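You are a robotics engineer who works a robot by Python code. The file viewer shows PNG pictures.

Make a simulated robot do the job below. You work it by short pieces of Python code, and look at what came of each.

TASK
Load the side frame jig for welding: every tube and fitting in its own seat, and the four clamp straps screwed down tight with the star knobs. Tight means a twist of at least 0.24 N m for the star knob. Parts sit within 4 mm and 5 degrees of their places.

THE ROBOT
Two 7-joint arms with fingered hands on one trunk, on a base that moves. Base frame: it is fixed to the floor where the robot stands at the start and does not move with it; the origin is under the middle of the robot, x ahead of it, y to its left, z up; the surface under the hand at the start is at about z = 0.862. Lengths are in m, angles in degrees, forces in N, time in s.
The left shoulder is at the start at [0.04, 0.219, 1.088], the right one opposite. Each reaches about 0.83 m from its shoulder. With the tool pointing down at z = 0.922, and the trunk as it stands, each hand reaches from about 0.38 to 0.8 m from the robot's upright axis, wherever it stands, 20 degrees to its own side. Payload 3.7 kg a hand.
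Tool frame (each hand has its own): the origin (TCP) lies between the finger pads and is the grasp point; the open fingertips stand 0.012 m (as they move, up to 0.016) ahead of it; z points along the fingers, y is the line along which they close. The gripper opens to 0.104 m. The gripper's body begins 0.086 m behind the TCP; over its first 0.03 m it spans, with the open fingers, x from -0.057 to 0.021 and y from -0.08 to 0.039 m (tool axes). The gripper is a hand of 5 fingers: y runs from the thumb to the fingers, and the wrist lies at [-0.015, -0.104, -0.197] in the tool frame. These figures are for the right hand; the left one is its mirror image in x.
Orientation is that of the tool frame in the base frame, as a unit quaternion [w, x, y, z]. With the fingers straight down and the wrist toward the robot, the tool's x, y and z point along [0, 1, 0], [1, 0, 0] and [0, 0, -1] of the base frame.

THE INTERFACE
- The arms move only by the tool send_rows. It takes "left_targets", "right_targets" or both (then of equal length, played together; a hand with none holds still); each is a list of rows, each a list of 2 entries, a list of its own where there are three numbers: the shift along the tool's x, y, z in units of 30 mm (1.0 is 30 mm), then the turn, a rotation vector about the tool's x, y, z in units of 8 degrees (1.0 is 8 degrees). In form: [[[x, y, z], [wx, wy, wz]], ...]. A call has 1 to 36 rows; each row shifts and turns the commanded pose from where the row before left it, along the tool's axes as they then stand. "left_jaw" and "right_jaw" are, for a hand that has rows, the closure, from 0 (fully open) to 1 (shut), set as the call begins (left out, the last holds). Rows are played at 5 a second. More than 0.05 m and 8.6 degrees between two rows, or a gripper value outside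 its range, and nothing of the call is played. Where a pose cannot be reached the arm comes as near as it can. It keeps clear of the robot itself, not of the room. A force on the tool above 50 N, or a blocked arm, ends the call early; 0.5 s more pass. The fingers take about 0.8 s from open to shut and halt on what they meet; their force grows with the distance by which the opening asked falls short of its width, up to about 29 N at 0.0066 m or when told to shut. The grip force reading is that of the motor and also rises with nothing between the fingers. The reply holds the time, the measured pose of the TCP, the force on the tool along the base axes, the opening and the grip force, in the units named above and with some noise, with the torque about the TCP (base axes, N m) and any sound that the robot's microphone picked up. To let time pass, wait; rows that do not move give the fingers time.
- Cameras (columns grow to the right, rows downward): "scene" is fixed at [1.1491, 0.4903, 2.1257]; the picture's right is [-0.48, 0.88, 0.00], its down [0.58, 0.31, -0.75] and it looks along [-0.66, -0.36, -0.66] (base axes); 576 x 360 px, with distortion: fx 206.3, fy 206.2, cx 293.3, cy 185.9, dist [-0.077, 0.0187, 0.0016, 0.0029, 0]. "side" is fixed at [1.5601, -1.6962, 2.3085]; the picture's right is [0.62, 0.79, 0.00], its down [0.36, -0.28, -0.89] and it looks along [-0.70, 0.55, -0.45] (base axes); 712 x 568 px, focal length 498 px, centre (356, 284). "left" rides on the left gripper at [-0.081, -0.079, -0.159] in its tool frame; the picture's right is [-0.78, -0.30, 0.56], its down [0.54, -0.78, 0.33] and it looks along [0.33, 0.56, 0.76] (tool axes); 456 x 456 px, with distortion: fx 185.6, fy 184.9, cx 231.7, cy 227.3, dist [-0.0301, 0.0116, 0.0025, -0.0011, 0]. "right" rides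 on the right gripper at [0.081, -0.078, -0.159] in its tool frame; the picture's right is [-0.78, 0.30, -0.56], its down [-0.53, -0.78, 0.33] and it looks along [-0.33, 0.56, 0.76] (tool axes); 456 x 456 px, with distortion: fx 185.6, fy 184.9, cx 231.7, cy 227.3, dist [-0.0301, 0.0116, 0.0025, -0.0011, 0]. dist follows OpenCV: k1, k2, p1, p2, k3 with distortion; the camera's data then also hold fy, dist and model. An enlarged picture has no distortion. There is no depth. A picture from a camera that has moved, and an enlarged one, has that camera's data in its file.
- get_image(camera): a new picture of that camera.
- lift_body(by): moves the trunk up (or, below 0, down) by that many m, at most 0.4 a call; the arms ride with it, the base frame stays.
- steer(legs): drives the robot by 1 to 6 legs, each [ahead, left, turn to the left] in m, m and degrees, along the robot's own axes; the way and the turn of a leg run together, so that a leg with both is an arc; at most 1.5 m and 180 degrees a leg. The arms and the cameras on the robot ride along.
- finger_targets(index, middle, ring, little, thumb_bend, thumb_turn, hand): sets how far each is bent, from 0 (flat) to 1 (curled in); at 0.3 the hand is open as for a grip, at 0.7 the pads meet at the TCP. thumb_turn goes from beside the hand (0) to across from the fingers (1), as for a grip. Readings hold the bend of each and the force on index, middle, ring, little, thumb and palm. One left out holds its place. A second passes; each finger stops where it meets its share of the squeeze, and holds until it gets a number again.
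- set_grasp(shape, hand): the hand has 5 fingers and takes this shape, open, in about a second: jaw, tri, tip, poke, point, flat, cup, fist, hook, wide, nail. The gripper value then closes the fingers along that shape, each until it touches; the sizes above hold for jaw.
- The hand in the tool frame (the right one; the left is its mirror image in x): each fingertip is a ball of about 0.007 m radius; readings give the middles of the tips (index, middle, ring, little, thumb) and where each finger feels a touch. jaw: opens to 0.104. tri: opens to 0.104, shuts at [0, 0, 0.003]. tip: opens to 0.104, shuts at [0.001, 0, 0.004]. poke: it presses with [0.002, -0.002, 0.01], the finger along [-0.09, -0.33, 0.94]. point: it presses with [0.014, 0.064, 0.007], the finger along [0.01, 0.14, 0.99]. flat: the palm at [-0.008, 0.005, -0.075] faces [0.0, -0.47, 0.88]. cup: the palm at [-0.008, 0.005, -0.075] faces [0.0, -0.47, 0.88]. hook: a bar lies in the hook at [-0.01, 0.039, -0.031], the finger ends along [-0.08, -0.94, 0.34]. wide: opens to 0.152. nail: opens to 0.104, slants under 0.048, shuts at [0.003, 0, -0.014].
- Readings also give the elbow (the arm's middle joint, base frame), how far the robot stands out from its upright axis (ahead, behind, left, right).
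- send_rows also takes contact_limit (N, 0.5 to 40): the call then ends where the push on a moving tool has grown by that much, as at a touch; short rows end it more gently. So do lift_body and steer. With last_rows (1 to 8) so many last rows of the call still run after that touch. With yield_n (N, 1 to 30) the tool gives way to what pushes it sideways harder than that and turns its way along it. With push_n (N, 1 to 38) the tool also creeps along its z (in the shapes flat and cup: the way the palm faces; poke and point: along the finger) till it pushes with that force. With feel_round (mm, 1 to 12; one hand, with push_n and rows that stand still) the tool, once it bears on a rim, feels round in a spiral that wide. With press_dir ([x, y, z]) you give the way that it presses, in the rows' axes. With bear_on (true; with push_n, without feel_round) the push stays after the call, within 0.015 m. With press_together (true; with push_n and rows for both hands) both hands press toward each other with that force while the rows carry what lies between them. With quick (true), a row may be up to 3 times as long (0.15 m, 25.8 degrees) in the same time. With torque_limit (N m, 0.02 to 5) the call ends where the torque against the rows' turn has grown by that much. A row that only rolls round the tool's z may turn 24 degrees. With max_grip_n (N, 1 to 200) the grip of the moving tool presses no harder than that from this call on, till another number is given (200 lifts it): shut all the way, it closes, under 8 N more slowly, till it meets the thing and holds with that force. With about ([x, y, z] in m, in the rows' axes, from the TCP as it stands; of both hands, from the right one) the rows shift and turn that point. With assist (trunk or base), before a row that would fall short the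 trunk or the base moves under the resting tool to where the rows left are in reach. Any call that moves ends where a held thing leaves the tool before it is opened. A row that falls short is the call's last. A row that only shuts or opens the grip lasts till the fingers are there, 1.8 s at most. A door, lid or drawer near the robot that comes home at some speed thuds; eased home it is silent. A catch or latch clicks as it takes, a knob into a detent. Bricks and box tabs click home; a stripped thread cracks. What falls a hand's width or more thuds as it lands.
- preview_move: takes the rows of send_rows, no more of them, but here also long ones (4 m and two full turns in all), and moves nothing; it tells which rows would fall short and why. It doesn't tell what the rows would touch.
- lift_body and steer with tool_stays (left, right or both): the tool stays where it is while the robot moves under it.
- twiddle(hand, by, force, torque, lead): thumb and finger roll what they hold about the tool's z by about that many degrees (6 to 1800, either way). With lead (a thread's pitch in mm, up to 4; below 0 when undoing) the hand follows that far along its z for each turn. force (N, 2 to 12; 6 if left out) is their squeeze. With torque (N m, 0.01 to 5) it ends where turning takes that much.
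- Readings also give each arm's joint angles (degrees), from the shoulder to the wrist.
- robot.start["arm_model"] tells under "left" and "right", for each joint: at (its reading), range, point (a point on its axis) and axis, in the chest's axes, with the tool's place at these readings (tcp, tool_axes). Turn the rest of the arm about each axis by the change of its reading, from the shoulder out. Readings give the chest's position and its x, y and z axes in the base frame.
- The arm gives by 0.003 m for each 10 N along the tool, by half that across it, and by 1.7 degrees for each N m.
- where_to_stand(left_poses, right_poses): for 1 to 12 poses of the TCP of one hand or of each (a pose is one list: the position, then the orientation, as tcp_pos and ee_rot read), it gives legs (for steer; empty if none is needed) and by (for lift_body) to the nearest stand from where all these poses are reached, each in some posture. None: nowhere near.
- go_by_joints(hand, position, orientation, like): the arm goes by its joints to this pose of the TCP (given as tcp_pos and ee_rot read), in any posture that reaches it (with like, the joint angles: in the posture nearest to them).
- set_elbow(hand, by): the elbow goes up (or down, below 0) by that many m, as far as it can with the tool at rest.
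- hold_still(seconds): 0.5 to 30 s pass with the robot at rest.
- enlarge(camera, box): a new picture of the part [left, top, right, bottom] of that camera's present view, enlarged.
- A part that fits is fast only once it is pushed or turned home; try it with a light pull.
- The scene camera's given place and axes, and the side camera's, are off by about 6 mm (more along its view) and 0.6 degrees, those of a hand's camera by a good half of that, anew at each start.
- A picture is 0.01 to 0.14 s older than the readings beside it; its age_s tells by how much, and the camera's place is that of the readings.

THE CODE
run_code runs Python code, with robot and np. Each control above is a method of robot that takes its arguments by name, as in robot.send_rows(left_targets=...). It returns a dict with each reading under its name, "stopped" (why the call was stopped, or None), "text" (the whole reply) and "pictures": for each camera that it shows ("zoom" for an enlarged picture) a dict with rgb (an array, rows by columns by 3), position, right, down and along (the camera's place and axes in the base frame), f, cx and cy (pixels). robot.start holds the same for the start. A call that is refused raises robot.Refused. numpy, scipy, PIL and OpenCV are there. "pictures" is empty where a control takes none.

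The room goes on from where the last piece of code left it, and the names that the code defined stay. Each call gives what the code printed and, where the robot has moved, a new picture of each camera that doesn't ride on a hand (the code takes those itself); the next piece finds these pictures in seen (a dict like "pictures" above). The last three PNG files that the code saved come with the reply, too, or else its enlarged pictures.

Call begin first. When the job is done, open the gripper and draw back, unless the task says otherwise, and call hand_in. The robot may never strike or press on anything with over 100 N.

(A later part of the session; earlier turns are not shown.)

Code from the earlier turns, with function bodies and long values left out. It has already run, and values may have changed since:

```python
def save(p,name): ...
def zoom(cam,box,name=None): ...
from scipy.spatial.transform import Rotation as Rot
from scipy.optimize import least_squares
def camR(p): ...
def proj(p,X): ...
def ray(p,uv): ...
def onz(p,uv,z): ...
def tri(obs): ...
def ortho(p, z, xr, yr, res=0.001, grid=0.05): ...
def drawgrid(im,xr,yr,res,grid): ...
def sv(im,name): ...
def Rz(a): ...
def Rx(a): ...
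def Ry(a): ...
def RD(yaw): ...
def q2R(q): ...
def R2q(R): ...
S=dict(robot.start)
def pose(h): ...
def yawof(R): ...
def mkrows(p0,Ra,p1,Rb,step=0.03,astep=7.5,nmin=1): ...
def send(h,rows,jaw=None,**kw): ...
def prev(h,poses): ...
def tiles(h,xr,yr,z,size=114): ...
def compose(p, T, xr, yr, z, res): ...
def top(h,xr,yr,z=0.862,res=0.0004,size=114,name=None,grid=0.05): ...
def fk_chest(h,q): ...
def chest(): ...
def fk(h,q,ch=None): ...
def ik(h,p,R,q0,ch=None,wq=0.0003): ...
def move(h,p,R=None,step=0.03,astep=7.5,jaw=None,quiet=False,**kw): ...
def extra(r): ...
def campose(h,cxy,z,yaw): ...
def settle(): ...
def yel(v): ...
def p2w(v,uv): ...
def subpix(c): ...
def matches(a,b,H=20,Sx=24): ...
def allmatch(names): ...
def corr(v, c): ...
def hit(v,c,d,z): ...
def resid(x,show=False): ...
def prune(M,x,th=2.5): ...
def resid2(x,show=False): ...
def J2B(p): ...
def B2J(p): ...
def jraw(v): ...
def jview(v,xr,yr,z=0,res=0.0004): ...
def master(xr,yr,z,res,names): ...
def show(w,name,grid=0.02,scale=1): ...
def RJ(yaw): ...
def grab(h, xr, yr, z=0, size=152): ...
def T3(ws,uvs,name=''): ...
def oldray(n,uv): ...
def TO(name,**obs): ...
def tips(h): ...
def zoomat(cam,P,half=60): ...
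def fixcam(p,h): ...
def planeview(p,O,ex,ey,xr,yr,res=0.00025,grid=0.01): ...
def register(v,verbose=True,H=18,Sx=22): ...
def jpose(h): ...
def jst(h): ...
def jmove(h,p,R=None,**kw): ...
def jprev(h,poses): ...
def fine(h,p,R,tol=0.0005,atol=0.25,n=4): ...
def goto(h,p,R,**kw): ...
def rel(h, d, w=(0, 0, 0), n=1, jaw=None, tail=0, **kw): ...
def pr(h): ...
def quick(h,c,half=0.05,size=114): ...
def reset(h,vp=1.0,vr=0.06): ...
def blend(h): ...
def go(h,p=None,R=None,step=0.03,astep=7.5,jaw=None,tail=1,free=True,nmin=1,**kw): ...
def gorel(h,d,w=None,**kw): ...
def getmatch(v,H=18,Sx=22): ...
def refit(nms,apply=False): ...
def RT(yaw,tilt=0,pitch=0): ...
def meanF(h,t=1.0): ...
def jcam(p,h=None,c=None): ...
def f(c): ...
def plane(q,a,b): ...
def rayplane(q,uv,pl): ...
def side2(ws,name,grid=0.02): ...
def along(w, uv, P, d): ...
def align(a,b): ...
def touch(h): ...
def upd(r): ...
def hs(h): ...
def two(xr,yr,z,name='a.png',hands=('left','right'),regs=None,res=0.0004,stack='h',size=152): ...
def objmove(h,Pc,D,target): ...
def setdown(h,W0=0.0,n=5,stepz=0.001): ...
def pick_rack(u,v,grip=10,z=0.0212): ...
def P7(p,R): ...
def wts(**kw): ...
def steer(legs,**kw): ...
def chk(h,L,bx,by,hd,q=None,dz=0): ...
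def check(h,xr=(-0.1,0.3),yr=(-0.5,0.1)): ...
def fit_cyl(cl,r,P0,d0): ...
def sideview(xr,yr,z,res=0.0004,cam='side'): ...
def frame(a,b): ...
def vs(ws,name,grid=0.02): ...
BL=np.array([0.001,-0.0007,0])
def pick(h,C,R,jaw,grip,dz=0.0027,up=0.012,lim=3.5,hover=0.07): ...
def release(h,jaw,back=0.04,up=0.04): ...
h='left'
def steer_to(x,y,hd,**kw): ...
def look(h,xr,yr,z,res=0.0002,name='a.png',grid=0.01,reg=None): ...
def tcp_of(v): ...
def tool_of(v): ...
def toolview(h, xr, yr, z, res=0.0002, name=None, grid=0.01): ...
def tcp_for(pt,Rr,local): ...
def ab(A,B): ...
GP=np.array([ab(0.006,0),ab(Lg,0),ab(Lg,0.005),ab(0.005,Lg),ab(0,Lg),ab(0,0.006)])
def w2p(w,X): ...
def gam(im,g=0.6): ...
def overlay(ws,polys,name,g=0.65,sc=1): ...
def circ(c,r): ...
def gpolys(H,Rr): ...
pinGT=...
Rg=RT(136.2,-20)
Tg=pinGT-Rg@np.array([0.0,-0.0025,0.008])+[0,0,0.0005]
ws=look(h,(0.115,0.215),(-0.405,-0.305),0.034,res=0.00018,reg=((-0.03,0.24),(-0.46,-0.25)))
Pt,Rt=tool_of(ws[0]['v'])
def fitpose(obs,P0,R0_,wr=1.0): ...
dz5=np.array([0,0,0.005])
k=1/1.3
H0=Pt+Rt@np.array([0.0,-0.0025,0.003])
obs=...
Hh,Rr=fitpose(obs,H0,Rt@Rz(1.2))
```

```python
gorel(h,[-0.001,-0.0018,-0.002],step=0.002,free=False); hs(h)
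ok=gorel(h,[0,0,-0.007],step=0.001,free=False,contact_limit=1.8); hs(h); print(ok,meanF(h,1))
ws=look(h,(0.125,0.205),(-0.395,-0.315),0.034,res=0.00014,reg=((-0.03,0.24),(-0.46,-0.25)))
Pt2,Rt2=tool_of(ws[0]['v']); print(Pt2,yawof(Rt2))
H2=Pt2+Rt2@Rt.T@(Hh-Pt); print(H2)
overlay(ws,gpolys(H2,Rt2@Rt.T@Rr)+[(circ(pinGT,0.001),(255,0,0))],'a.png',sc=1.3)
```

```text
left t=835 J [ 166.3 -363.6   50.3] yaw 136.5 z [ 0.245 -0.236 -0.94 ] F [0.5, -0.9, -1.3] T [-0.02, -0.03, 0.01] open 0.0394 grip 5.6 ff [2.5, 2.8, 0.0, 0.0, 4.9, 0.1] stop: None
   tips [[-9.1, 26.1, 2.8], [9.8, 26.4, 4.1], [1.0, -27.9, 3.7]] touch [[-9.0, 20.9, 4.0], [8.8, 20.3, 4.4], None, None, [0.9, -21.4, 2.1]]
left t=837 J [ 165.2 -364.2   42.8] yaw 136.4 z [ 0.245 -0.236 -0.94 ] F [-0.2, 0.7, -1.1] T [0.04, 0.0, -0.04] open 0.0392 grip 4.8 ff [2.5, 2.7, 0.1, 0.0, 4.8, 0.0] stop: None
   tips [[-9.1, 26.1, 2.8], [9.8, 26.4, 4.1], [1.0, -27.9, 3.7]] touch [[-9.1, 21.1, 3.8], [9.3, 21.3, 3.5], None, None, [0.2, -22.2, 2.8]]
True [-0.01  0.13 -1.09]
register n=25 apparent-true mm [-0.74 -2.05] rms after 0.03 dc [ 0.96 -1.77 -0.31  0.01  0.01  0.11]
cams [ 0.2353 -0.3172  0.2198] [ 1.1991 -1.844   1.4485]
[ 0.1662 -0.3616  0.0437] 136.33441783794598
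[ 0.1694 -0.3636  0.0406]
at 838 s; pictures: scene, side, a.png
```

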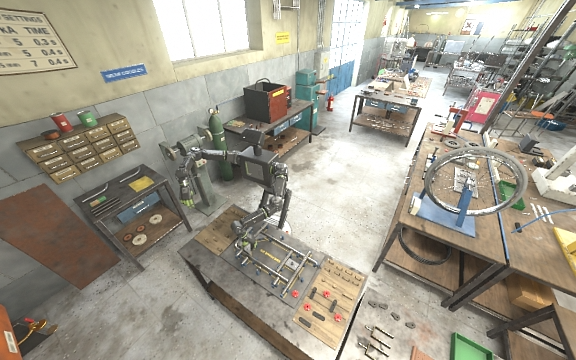

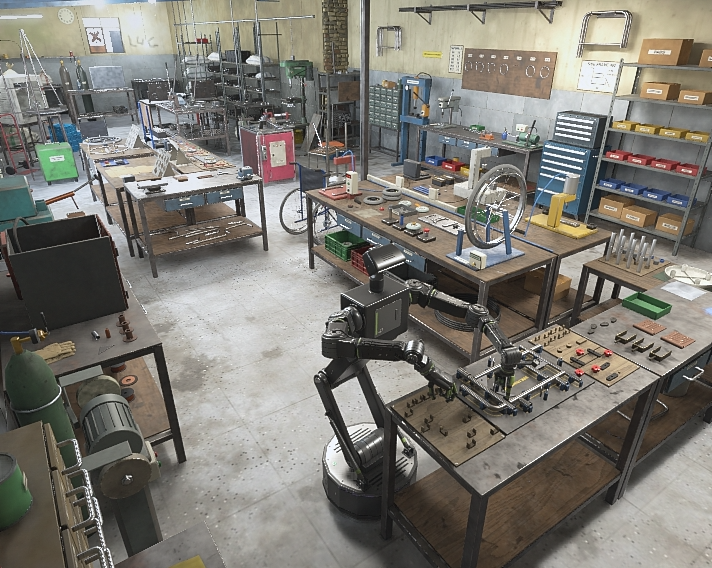

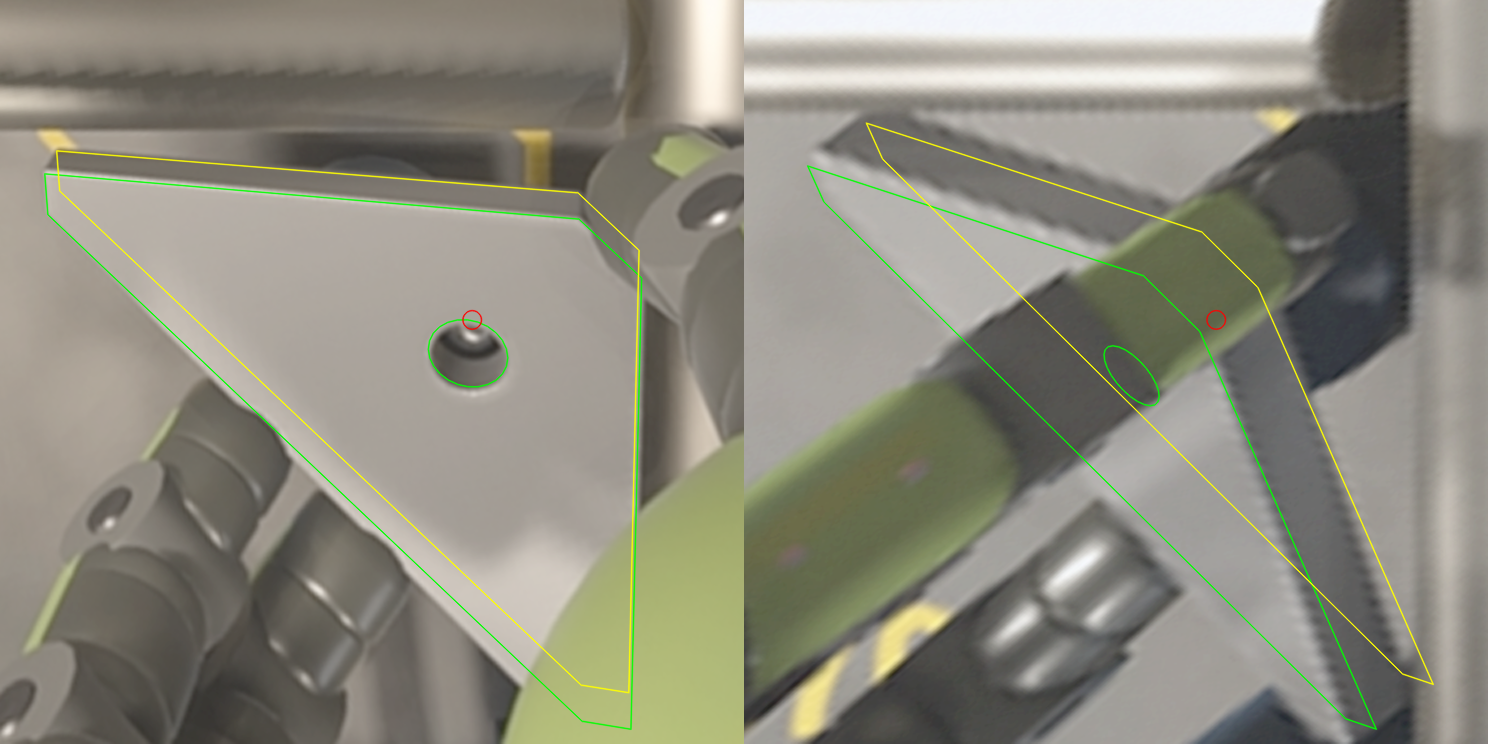

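```python
ok=gorel(h,[0,0,-0.004],step=0.001,free=False,contact_limit=1.5); hs(h); print(ok,meanF(h,1))
wt=toolview(h,(-0.05,0.05),(-0.04,0.04),0.0018,0.000125,'b.png')
```

```text
left t=839 J [ 166.5 -364.2   41. ] yaw 136.5 z [ 0.245 -0.236 -0.94 ] F [-0.5, -0.2, -1.2] T [-0.02, 0.02, -0.01] open 0.0392 grip 5.5 ff [2.8, 2.4, 0.0, 0.1, 4.6, 0.0] stop: None
   tips [[-9.1, 26.1, 2.8], [9.8, 26.4, 4.1], [0.6, -28.3, 3.1]] touch [[-9.2, 21.8, 5.3], [9.7, 21.4, 4.1], None, None, [0.2, -22.1, 3.0]]
True [-0.17  0.33 -1.06]
at 840 s; pictures: scene, side, b.png
```

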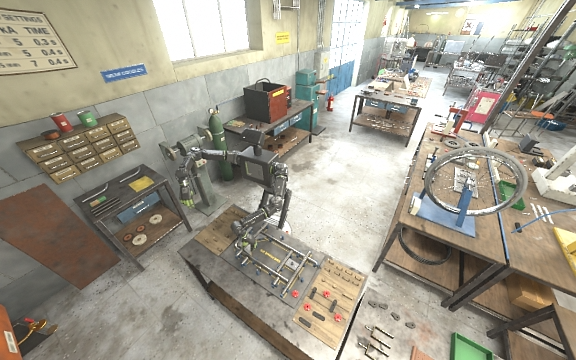

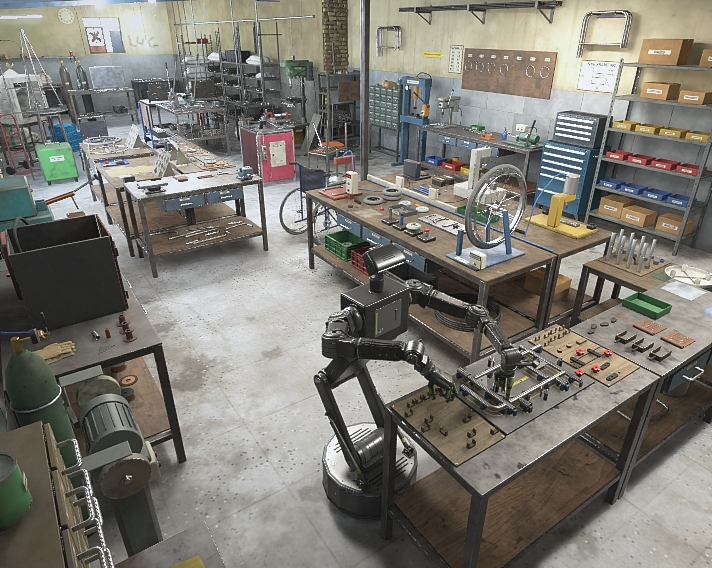

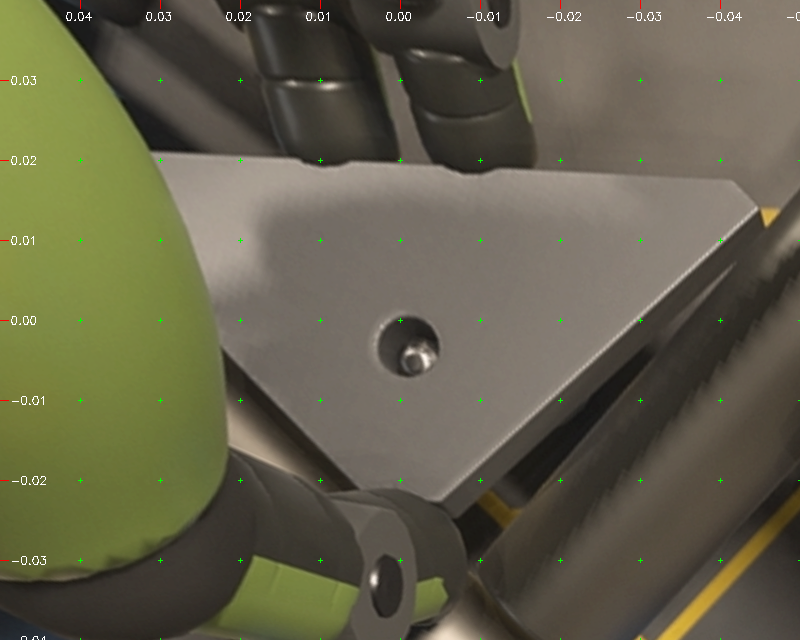

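```python
ok=gorel(h,[0,0,-0.0015],step=0.00075,free=False,contact_limit=1.5); hs(h)
r=go(h,jaw=0.53,tail=4); hs(h)
gorel(h,[-0.001,0.001,0.012],step=0.003,contact_limit=2.5); gorel(h,[0,0,0.03],step=0.01); hs(h)
ws=look(h,(0.115,0.205),(-0.40,-0.31),0.0295,res=0.00016,reg=((-0.03,0.24),(-0.46,-0.25)))
overlay(ws,gpolys(np.r_[pinGT[:2],0.0295],RD(135))+[(circ(pinGT,0.001),(255,0,0))],'a.png',sc=1.3)
```

```text
NOTE: stopped in row 3 (left hand): the force on the tool changed by as much as was asked; the commanded pose now lies on the row's line, as far along as the tool got
left t=842 J [ 166.9 -364.3   38.9] yaw 136.5 z [ 0.247 -0.237 -0.94 ] F [-0.7, -1.0, 1.1] T [-0.07, -0.02, 0.01] open 0.0392 grip 5.1 ff [2.4, 2.8, 0.1, 0.1, 5.9, 0.0] stop: stopped in row 3 (left hand): the force on the tool changed by as much as was asked; the commanded pose now lies on the row's line, as far along as the tool got
   tips [[-9.1, 26.1, 2.8], [9.8, 26.4, 4.1], [0.4, -27.8, 3.5]] touch [[-9.5, 21.4, 3.8], [9.5, 21.3, 3.6], None, None, [2.0, -24.0, 4.0]]
left t=843 J [ 166.9 -364.5   38.8] yaw 136.4 z [ 0.247 -0.237 -0.94 ] F [-0.3, -0.1, 0.6] T [0.02, -0.03, 0.0] open 0.0478 grip 0.1 ff [0.1, 0.0, 0.0, 0.1, 0.3, 0.1] stop: None
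   tips [[-8.9, 31.3, 3.9], [9.1, 31.2, 5.0], [1.0, -32.2, 4.0]] touch [None, None, None, None, [6.7, -34.1, 11.1]]
left t=846 J [ 166.1 -363.4   79.1] yaw 136.5 z [ 0.247 -0.237 -0.94 ] F [0.3, 0.2, 1.1] T [0.0, 0.01, -0.01] open 0.0487 grip 0.1 ff [0.1, 0.1, 0.1, 0.0, 0.1, 0.0] stop: None
   tips [[-8.9, 31.3, 3.9], [8.7, 32.2, 3.7], [0.2, -33.2, 3.0]] touch [None, None, None, None, None]
register n=23 apparent-true mm [ 0.09 -3.77] rms after 0.02 dc [ 0.62 -2.81 -1.89  0.09  0.01  0.11]
cams [ 0.2346 -0.316   0.2575] [ 1.1991 -1.844   1.4485]
at 846 s; pictures: scene, side, a.png
```

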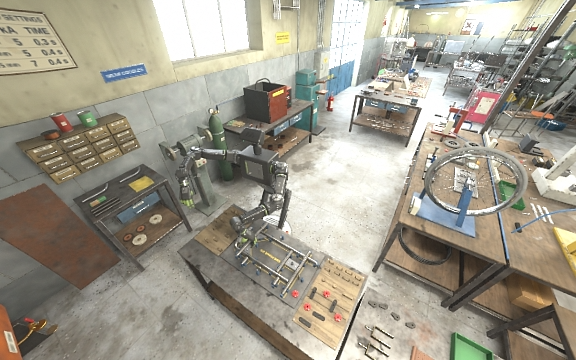

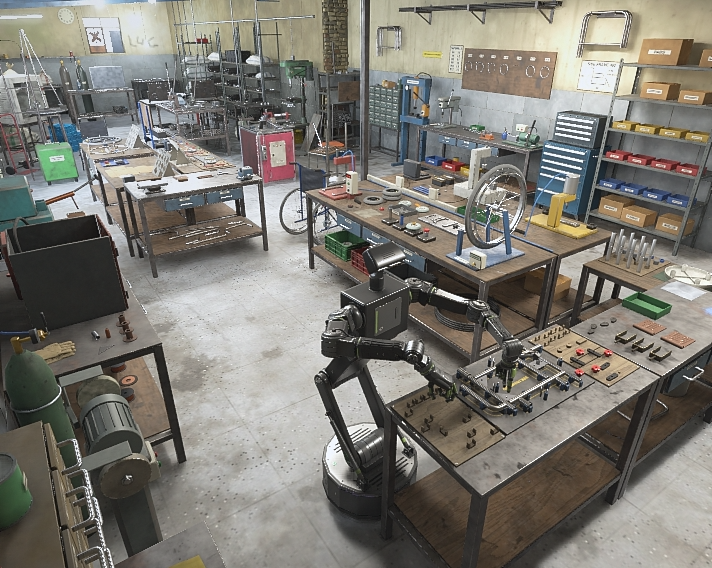

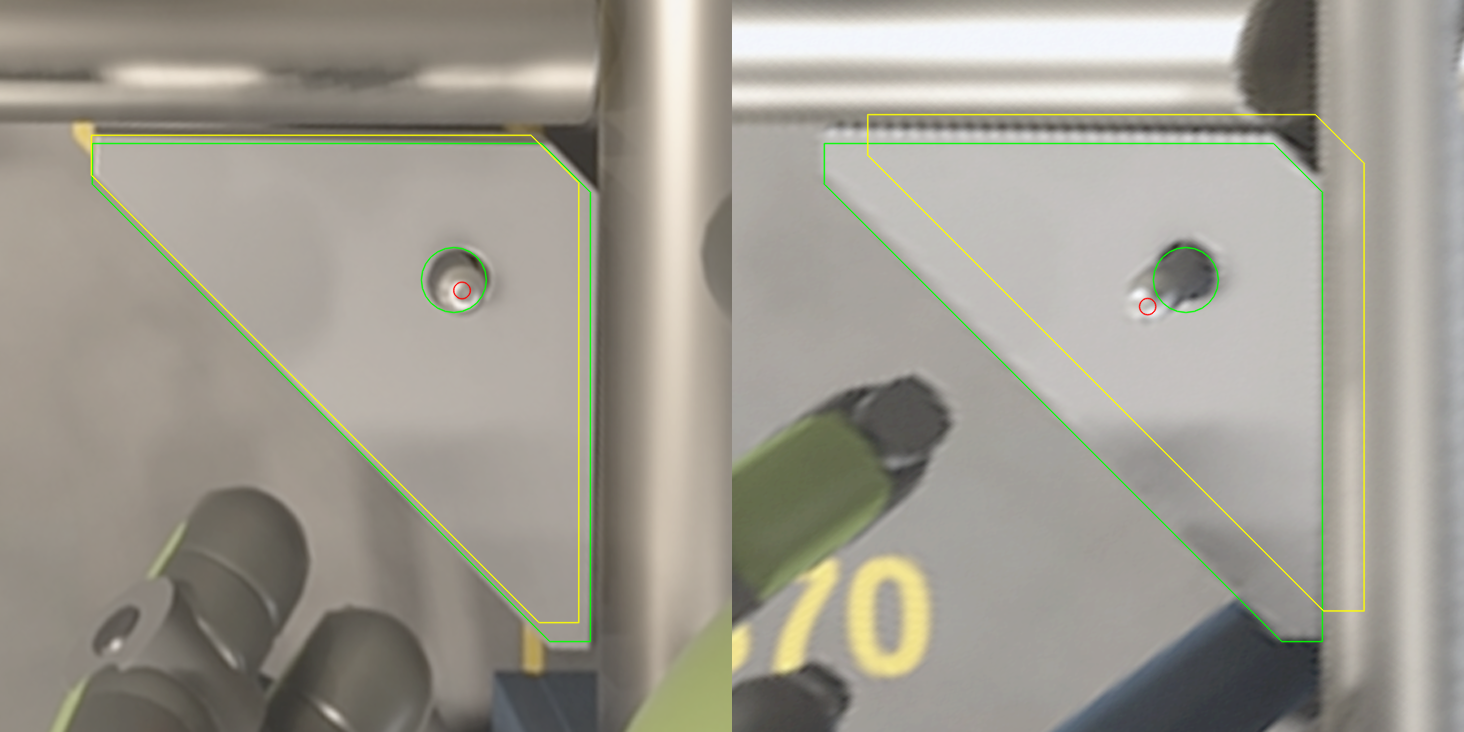

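```python
print(go(h,[0.14,-0.33,0.11],RT(100,-5),astep=6)); print(go(h,[0.12,-0.12,0.20],RD(0),astep=7)); hs(h)
v=grab(h,(-0.15,0.33),(-0.85,0.12),0,152); register(v)
w=jview(v,(-0.15,0.33),(-0.85,0.12),0.03,0.0007); show(w,'a.png',grid=0.05)
w2=sideview((-0.15,0.40),(-0.90,0.40),0.01,res=0.001); show(w2,'b.png',grid=0.05)
```

```text
True
True
left t=852 J [ 122.5 -119.   199.6] yaw -0.1 z [-0.006 -0.    -1.   ] F [0.2, 0.5, 0.0] T [0.01, -0.03, 0.03] open 0.0487 grip 0.0 ff [0.0, 0.1, 0.1, 0.0, 0.0, 0.1] stop: None
   tips [[-8.9, 31.3, 3.9], [8.7, 32.2, 3.7], [0.2, -33.2, 3.0]] touch [None, None, None, None, None]
register n=53 apparent-true mm [0.1  0.17] rms after 0.03 dc [-0.16  0.26 -0.22  0.05  0.04 -0.01]
at 852 s; pictures: scene, side, a.png, b.png
```

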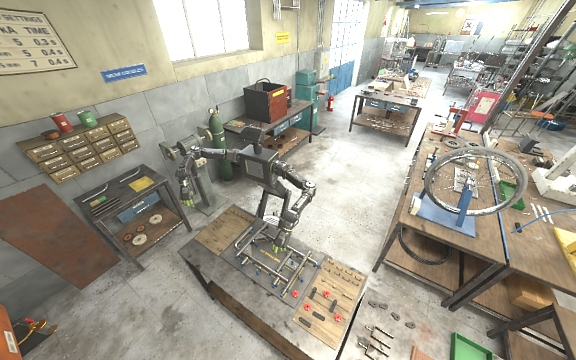

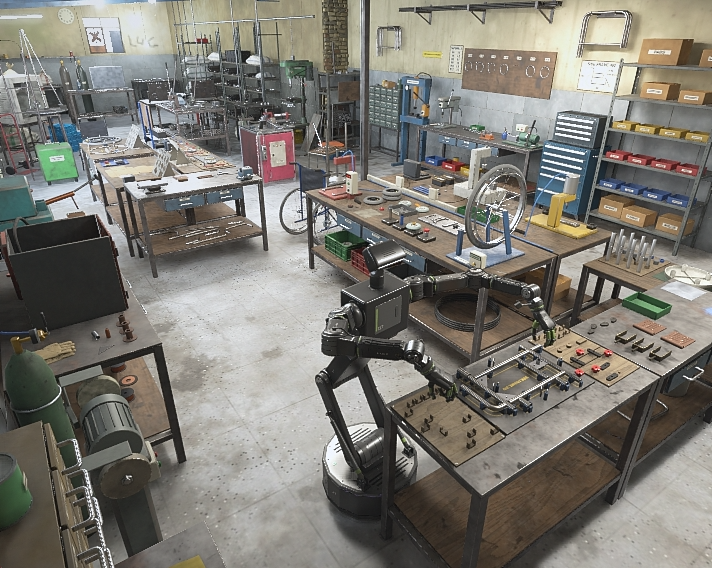

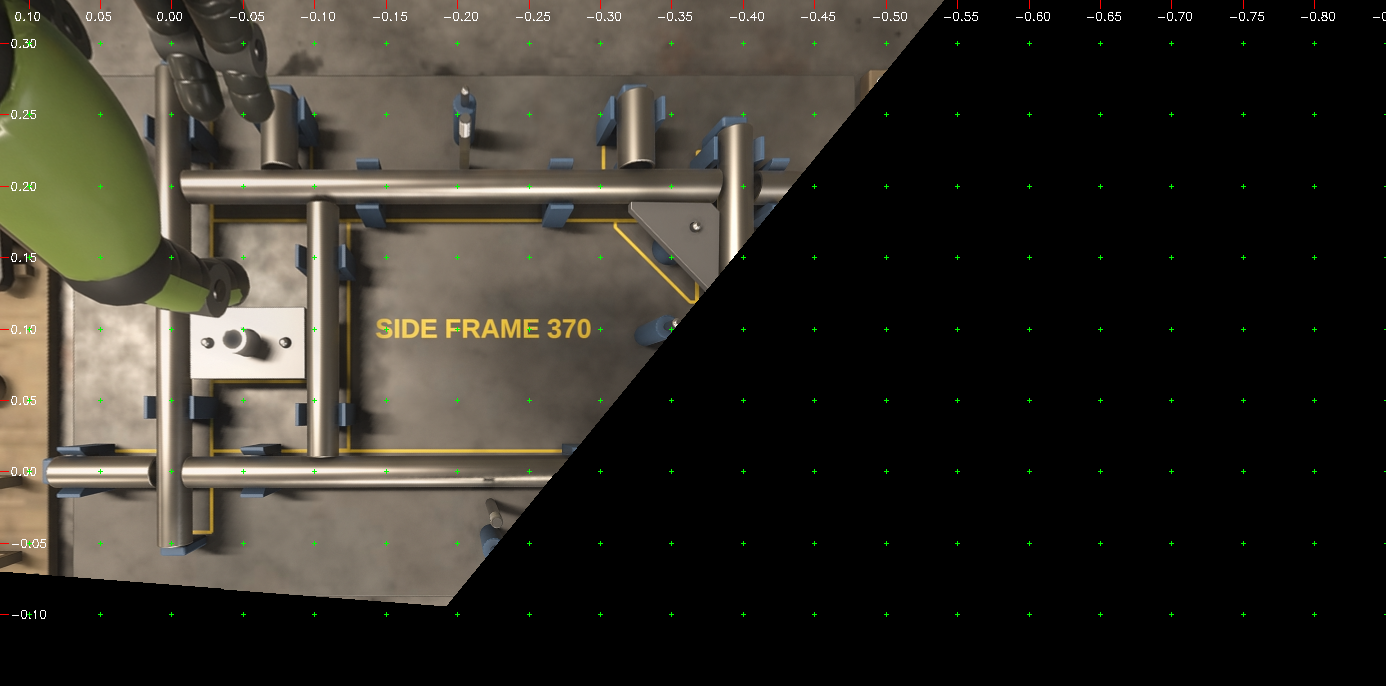

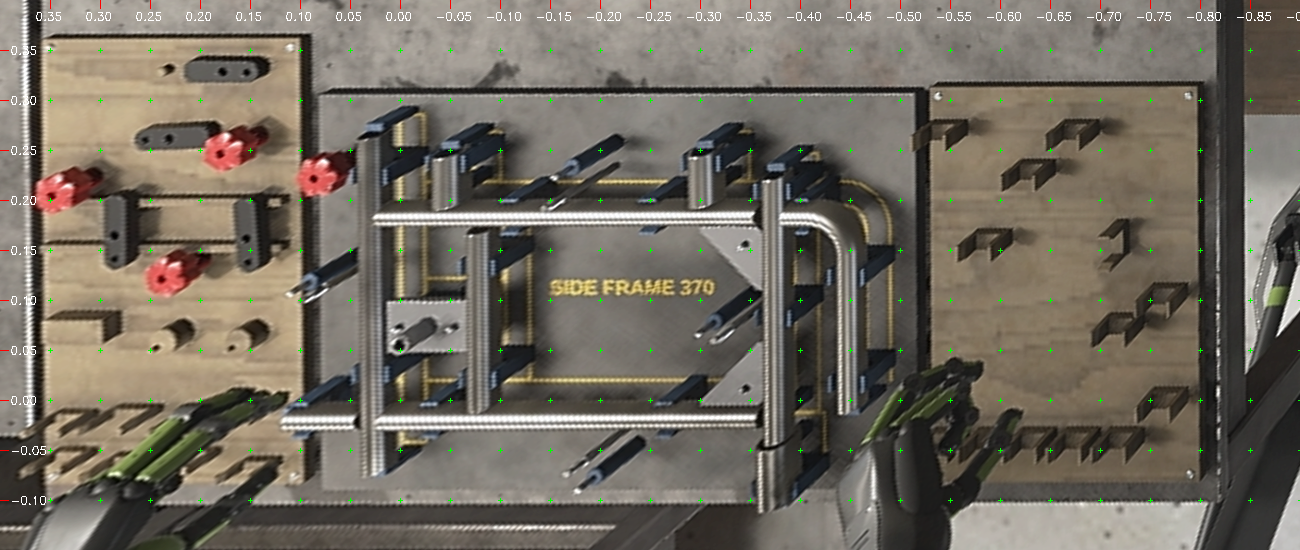

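```python
ST=dict(T=((0.2284,-0.205),(0.252,-0.205)),B=((-0.028,-0.2276),(-0.051,-0.227)),L=((0.1403,0.028),(0.1402,0.0517)),R=((0.1001,-0.367),(0.1002,-0.3435)))
def P3(p,z): return np.array([p[0],p[1],z])
for st in [(0.045,0.0,-15),(0.045,0.1,-20),(0.045,0.15,-30)]:
    print(st)
    chk('left',[(P3((0.17,0.144),0.1),RD(45)),(P3((0.17,0.144),0.017),RD(90)),(P3((0.176,0.276),0.017),RD(90)),(P3(ST['L'][0],0.1),RD(45)),(P3(ST['L'][0],0.05),RD(0)),(P3(ST['R'][0],0.05),RD(0)),
      (P3((0.263,0.228),0.011),RD(0)),(P3((0.331,0.18),0.011),RD(0)),(P3(ST['T'][0],0.1),RD(-45)),(P3(ST['T'][0],0.05),RD(-90)),(P3(ST['B'][0],0.05),RD(-90))],*st,dz=-0.05)
```

```text
(0.045, 0.0, -15)
   [0.17  0.144 0.1  ] [ 91.  73. -91.  96.  54. -83.  81.] err 0.000 elbow [0.32 0.46 1.16]
   [0.17  0.144 0.017] [  81.   57.  -92.   76.   56. -100.  121.] err 0.000 elbow [0.39 0.4  1.13]
   [0.176 0.276 0.017] [ 81.  63. -92.  61.  55. -86. 104.] err 0.000 elbow [0.36 0.42 1.13]
   [0.14  0.028 0.1  ] [ 90.  63. -90. 108.  54. -97.  99.] err 0.000 elbow [0.37 0.42 1.16]
   [0.14  0.028 0.05 ] [ 85.  76. -93. 110.  56. -59.  56.] err 0.000 elbow [0.31 0.47 1.15]
   [ 0.1   -0.367  0.05 ] [ 85.  12. -93.  91.  48. -87.  93.] err 0.000 elbow [0.46 0.16 1.13]
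   [0.263 0.228 0.011] [ 71.  62. -75.  46.  90. -46.  -8.] err 0.000 elbow [0.36 0.42 1.11]
   [0.331 0.18  0.011] [ 78.  37. -70.   8.  91. -47. -26.] err 0.040 elbow [0.44 0.3  1.11]
   [ 0.228 -0.205  0.1  ] [ 82.  38. -76.  75.  80. -60.   3.] err 0.000 elbow [0.44 0.31 1.13]
   [ 0.228 -0.205  0.05 ] [ 77.  24. -66.  42. 102. -77. -67.] err 0.000 elbow [0.45 0.23 1.1 ]
   [-0.028 -0.228  0.05 ] [ 62.  52. -66. 121.  85. -64. -16.] err 0.000 elbow [0.39 0.38 1.06]
(0.045, 0.1, -20)
   [0.17  0.144 0.1  ] [ 90.  70. -90. 103.  53. -93.  94.] err 0.000 elbow [0.38 0.52 1.16]
   [0.17  0.144 0.017] [  79.   54.  -88.   82.   58. -108.  132.] err 0.000 elbow [0.43 0.45 1.12]
   [0.176 0.276 0.017] [ 79.  66. -89.  75.  55. -97. 117.] err 0.000 elbow [0.39 0.51 1.13]
   [0.14  0.028 0.1  ] [  88.   55.  -88.  108.   55. -106.  109.] err 0.000 elbow [0.43 0.46 1.15]
   [0.14  0.028 0.05 ] [ 83.  69. -92. 115.  50. -69.  71.] err 0.000 elbow [0.38 0.52 1.14]
   [ 0.1   -0.367  0.05 ] [ 84.  -0. -91.  72.  48. -87.  91.] err 0.000 elbow [0.45 0.16 1.13]
   [0.263 0.228 0.011] [ 74.  70. -85.  68.  76. -44.  21.] err 0.000 elbow [0.37 0.52 1.12]
   [0.331 0.18  0.011] [ 77.  53. -83.  46.  79. -45.  13.] err 0.000 elbow [0.43 0.45 1.11]
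   [ 0.228 -0.205  0.1  ] [ 87.  31. -85.  71.  78. -57.  14.] err 0.000 elbow [0.47 0.33 1.14]
   [ 0.228 -0.205  0.05 ] [ 80.  19. -72.  38. 104. -72. -61.] err 0.000 elbow [0.47 0.27 1.11]
   [-0.028 -0.228  0.05 ] [ 66.  40. -71. 116.  77. -64.  -3.] err 0.000 elbow [0.44 0.39 1.06]
(0.045, 0.15, -30)
   [0.17  0.144 0.1  ] [ 91.  79. -91. 111.  54. -98. 101.] err 0.000 elbow [0.41 0.55 1.16]
   [0.17  0.144 0.017] [  78.   64.  -88.   90.   62. -110.  141.] err 0.000 elbow [0.46 0.48 1.12]
   [0.176 0.276 0.017] [  77.   78.  -89.   86.   58. -100.  125.] err 0.000 elbow [0.41 0.54 1.14]
   [0.14  0.028 0.1  ] [  88.   62.  -87.  113.   57. -110.  117.] err 0.000 elbow [0.47 0.47 1.15]
   [0.14  0.028 0.05 ] [ 83.  77. -92. 121.  48. -73.  79.] err 0.000 elbow [0.42 0.54 1.14]
   [ 0.1   -0.367  0.05 ] [ 84.   4. -91.  70.  48. -89.  94.] err 0.000 elbow [0.46 0.16 1.12]
   [0.263 0.228 0.011] [ 78.  84. -94.  81.  70. -42.  35.] err 0.000 elbow [0.39 0.56 1.14]
   [0.331 0.18  0.011] [ 80.  68. -92.  63.  74. -44.  30.] err 0.000 elbow [0.45 0.5  1.13]
   [ 0.228 -0.205  0.1  ] [ 90.  40. -91.  77.  77. -55.  23.] err 0.000 elbow [0.51 0.35 1.16]
   [ 0.228 -0.205  0.05 ] [ 82.  32. -82.  50. 111. -64. -53.] err 0.000 elbow [0.5  0.31 1.12]
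   [-0.028 -0.228  0.05 ] [ 73.  46. -79. 118.  74. -57.   8.] err 0.000 elbow [0.49 0.39 1.09]
at 852 s; pictures: none, as the robot has not moved
```

```python
x0,y0,h0=S['robot x, y, heading']
Pb=np.array([x0,y0,0])+Rz(h0)@np.array([0.40,-0.42,1.12]); Pj=B2J(Pb); print(Pj)
print(jprev('right',[(Pj,RD(25))]))
```

```text
[ 0.0516 -1.039   0.2595]
every row is in reach
at 852 s; pictures: scene, side
```

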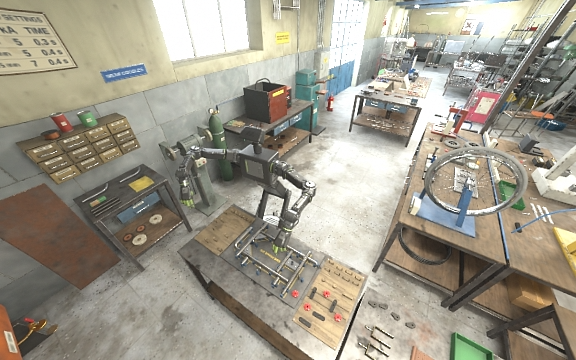

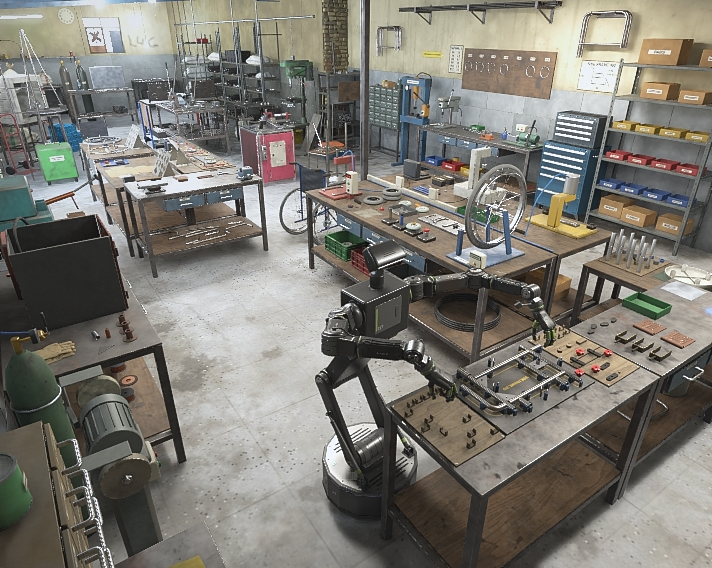

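```python
steer_to(0.045,0.12,-22); hs(h)
x0,y0,h0=S['robot x, y, heading']
Pb=np.array([x0,y0,0])+Rz(h0)@np.array([0.40,-0.42,1.12]); Pj=B2J(Pb); print(Pj)
print(jprev('right',[(Pj,RD(0))])); print(go('right',Pj,RD(0))); hs('right'); print(S['right_elbow'],S['stands out'])
r=upd(robot.lift_body(by=-0.05)); settle(); reset('left'); reset('right'); print(S['chest position'])
print(go(h,[0.31,0.29,0.13],RD(0),jaw=0.6)); hs(h)
ws=look(h,(0.11,0.36),(0.11,0.31),0.012,res=0.0003,grid=0.02)
```

```text
steer:  [0.0492, 0.1278, -23.5]
left t=858 J [287.7 140.8 200. ] yaw -26.8 z [-0.004  0.002 -1.   ] F [-0.5, 0.1, -0.1] T [-0.03, 0.01, -0.01] open 0.0487 grip 0.0 ff [0.0, 0.0, 0.0, 0.0, 0.0, 0.0] stop: None
   tips [[-8.9, 31.3, 3.9], [8.7, 32.2, 3.7], [0.2, -33.2, 3.0]] touch [None, None, None, None, None]
[-0.1896 -0.6517  0.2595]
every row is in reach
True
right t=861 J [-186.1 -651.3  257.5] yaw 0.0 z [ 0.004  0.002 -1.   ] F [0.7, 0.8, 0.5] T [0.03, 0.02, 0.03] open 0.0317 grip 0.1 ff [0.1, 0.1, 0.0, 0.0, 0.1, 0.0] stop: None
   tips [[9.0, 22.3, 3.6], [-8.7, 24.2, 3.7], [0.1, -24.8, 2.7]] touch [None, None, None, None, None]
[-0.1207, -0.3876, 1.194] [0.647, 0.311, 0.565, 0.597]
[0.0511, 0.1265, 1.1557]
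True
left t=864 J [309.7 287.3 128.1] yaw 0.1 z [ 0.001 -0.001 -1.   ] F [-0.7, -0.1, 0.8] T [0.02, -0.02, 0.01] open 0.0416 grip 0.1 ff [0.0, 0.1, 0.0, 0.1, 0.0, 0.0] stop: None
   tips [[-8.9, 28.2, 3.8], [9.4, 28.2, 2.8], [-0.3, -29.4, 2.5]] touch [None, None, None, None, None]
cams [0.234  0.2067 0.2868] [ 1.1991 -1.844   1.4485]
at 864 s; pictures: scene, side, a.png
```

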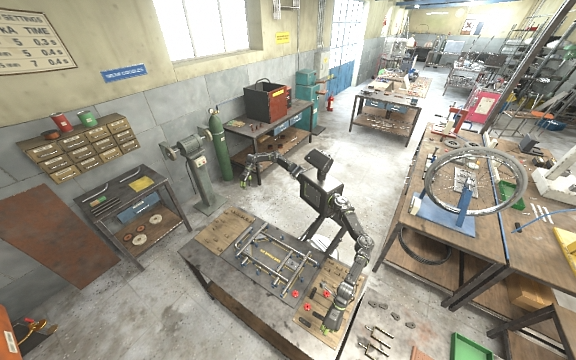

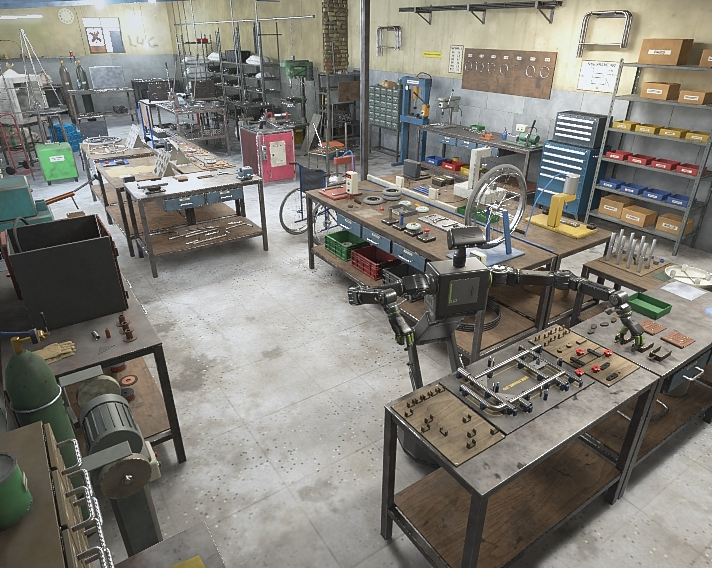

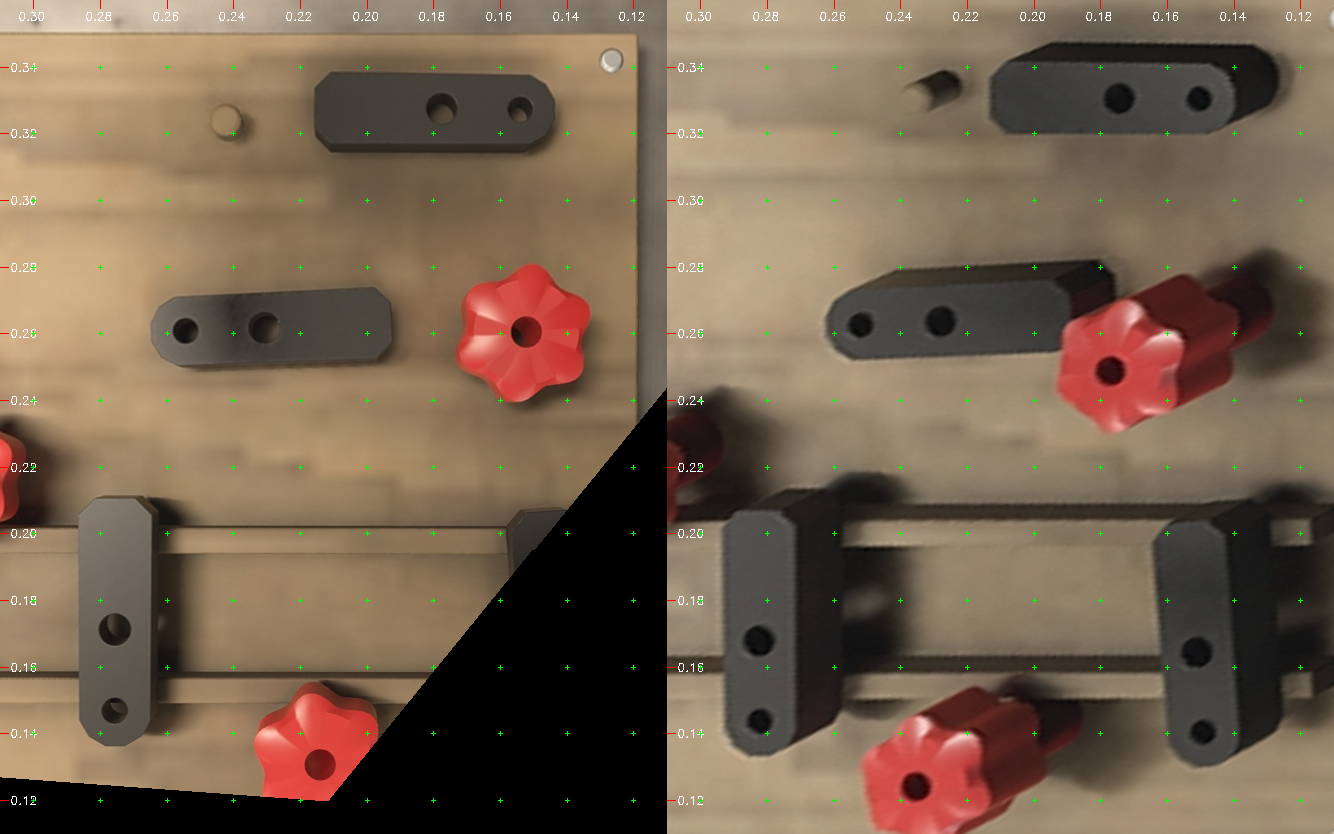

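```python
SP={}
for n,a_,b_ in [('A',[(441,109),(451,98)],[(519,110),(531,98)]),('B',[(264,327),(273,321)],[(185,330),(194,325)]),('C',[(114,629),(92,640)],[(114,711),(93,720)])]:
    SP[n]=(T3(ws,a_,n+' stud'),T3(ws,b_,n+' heel')); d=SP[n][0]-SP[n][1]; print('  nose dir',np.degrees(np.arctan2(d[1],d[0])).round(1),np.linalg.norm(d))
T3(ws,[(526,332),(443,371)],'K1'); T3(ws,[(320,765),(249,787)],'K4')
def onplane(w,uv,z):
    o=w['position']; X=np.r_[p2w(w,uv),w['z']]; return o+(X-o)*(o[2]-z)/(o[2]-X[2])
zc=SP['C'][0][2]; dC=SP['C'][0]-onplane(ws[1],(92,640),zc)
SP['D']=(onplane(ws[1],(529,652),zc)+dC,onplane(ws[1],(535,732),zc)+dC); d=SP['D'][0]-SP['D'][1]; print(SP['D'],np.degrees(np.arctan2(d[1],d[0])))
```

```text
A stud     [328.7 177.7   9.5] res [0.6 0.6]
A heel     [328.5 154.1   9.2] res [0.6 0.6]
  nose dir 89.5 0.02366794027950633
B stud     [262.2 231.    9.9] res [0.1 0.1]
B heel     [261.2 254.8   9.9] res [0. 0.]
  nose dir -87.5 0.023817449089284327
C stud     [172.3 274.3  17.5] res [0.3 0.3]
C heel     [148.1 274.4  17.2] res [0.3 0.3]
  nose dir -0.3 0.02417714370574303
K1         [258.9 155.3  27.5] res [0. 0.]
K4         [135.7 213.5  27. ] res [0.5 0.5]
(array([0.1687, 0.1437, 0.0175]), array([0.1448, 0.1419, 0.0175])) 4.2891533288184895
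at 864 s; pictures: none, as the robot has not moved
```

```python
def strap_approach(n,yaw,zt,tilt=0,jaw=0.64,off=0.003):
    s,e=SP[n]; d=(s-e)[:2]; d=np.r_[d/np.linalg.norm(d),0]; nd=np.degrees(np.arctan2(d[1],d[0]))
    yw=yaw+((nd-yaw+90+45)%90-45); T_=np.r_[(s+off*d)[:2],zt]; Rr=RT(yw,tilt); print('yaw',yw,T_)
    print(jprev(h,[(T_+[0,0,0.09],Rr),(T_,Rr)]))
    ok=go(h,T_+[0,0,0.09],Rr,jaw=jaw) and go(h,T_+[0,0,0.025],step=0.012) and go(h,T_,step=0.003,contact_limit=2.5); hs(h); print(ok,S['left_joint angles'],S['left_elbow']); return ok
go(h,[0.22,0.27,0.12],RD(45))
strap_approach('C',90,0.0168)
wt=toolview(h,(-0.05,0.05),(-0.035,0.035),-0.0005,0.000125,'b.png')
```

```text
yaw 89.72018545611861 [0.1753 0.2743 0.0168]
every row is in reach
left t=872 J [175.8 275.9  16.9] yaw 89.7 z [ 0.004  0.008 -1.   ] F [-0.6, 0.1, 0.0] T [0.04, 0.03, 0.05] open 0.0372 grip 0.2 ff [0.0, 0.0, 0.0, 0.0, 0.0, 0.0] stop: None
   tips [[-9.1, 24.4, 4.2], [8.6, 25.8, 3.7], [0.6, -27.0, 3.6]] touch [None, None, None, None, None]
True [81.5, 70.4, -94.4, 82.2, 57.3, -97.8, 123.1] [0.4037, 0.5289, 1.138]
at 872 s; pictures: scene, side, b.png
```

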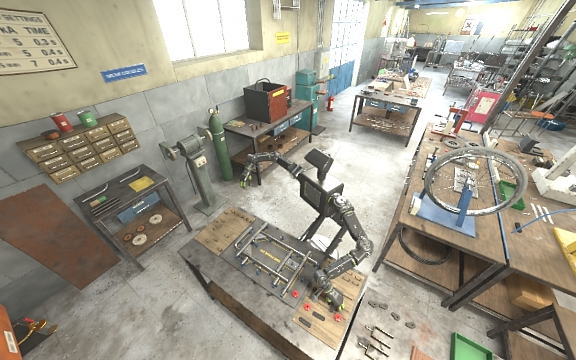

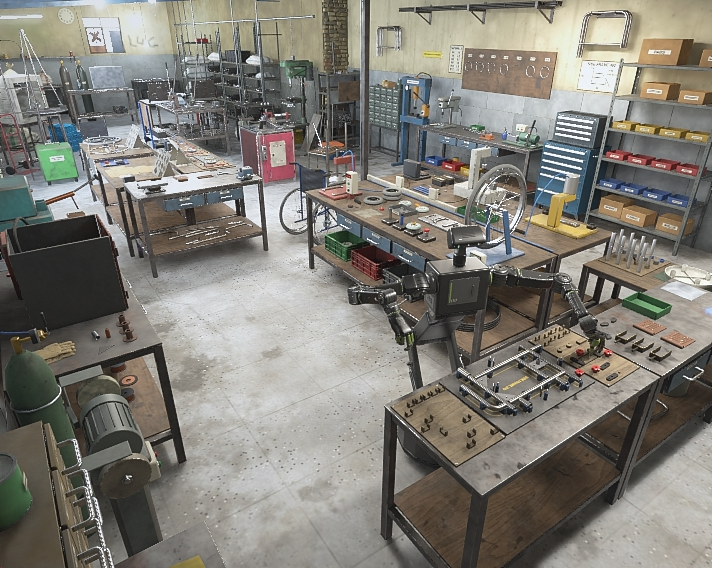

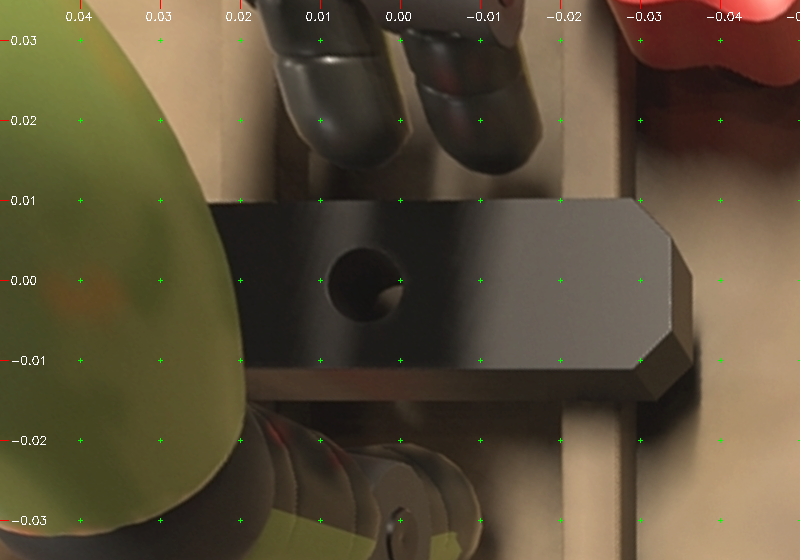

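```python
go(h,jaw=0.72,tail=2); go(h,jaw=1,tail=4,max_grip_n=4); hs(h); go(h,jaw=1,tail=2,max_grip_n=7)
gorel(h,[0,0,0.012],step=0.002,free=False); print(meanF(h,1)); hs(h)
if 0.014<S['left_opening']<0.023:
    gorel(h,[0,0,0.075],step=0.012)
    Rs=RD(0); Ts=P3(ST['L'][0],0.0)-Rs@np.array([0.0044,-0.0005,0])+BL
    print(go(h,Ts+[0,0,0.105],Rs,step=0.02,astep=6)); print(go(h,Ts+[0,0,0.078],Rs,step=0.008)); hs(h)
wt=toolview(h,(-0.05,0.05),(-0.035,0.035),-0.0005,0.000125,'b.png')
ws=look(h,(0.105,0.175),(-0.02,0.08),0.061,res=0.00016,reg=((-0.03,0.24),(-0.2,0.05)))
```

```text
left t=876 J [175.8 275.9  17. ] yaw 89.7 z [ 0.002  0.008 -1.   ] F [-0.3, -0.7, 0.2] T [-0.01, 0.02, 0.01] open 0.0202 grip 4.3 ff [1.6, 1.6, 0.1, 0.0, 2.9, 0.0] stop: None
   tips [[-9.3, 16.3, 4.1], [8.7, 15.9, 3.2], [0.0, -16.6, 2.9]] touch [[-8.6, 11.2, 4.5], [9.2, 9.8, 3.0], None, None, [0.4, -11.0, 3.2]]
[ 0.02  0.08 -1.17]
left t=879 J [174.5 274.6  28.2] yaw 89.7 z [ 0.004  0.008 -1.   ] F [-0.4, 0.5, -1.4] T [0.01, -0.01, -0.02] open 0.0186 grip 6.7 ff [2.9, 2.9, 0.0, 0.1, 5.7, 0.1] stop: None
   tips [[-8.2, 15.6, 3.7], [9.0, 14.6, 4.7], [0.0, -16.6, 2.9]] touch [[-9.2, 9.8, 5.1], [9.3, 9.5, 3.6], None, None, [-0.2, -10.3, 2.8]]
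True
True
left t=886 J [140.6  20.8  78.5] yaw 0.0 z [-0.003 -0.003 -1.   ] F [-0.3, -0.3, -1.1] T [0.0, 0.02, 0.0] open 0.0177 grip 6.9 ff [2.6, 2.9, 0.0, 0.0, 5.5, 0.0] stop: None
   tips [[-8.7, 16.1, 4.3], [9.0, 14.6, 4.7], [0.0, -16.6, 2.9]] touch [[-9.2, 9.8, 3.7], [9.1, 10.0, 3.9], None, None, [-0.1, -10.5, 2.9]]
register n=11 apparent-true mm [ 0.45 -1.12] rms after 0.07 dc [-0.95  0.58 -0.13 -0.03  0.01  0.1 ]
cams [ 0.0636 -0.0584  0.2383] [ 1.1991 -1.844   1.4485]
at 886 s; pictures: scene, side, b.png, a.png
```

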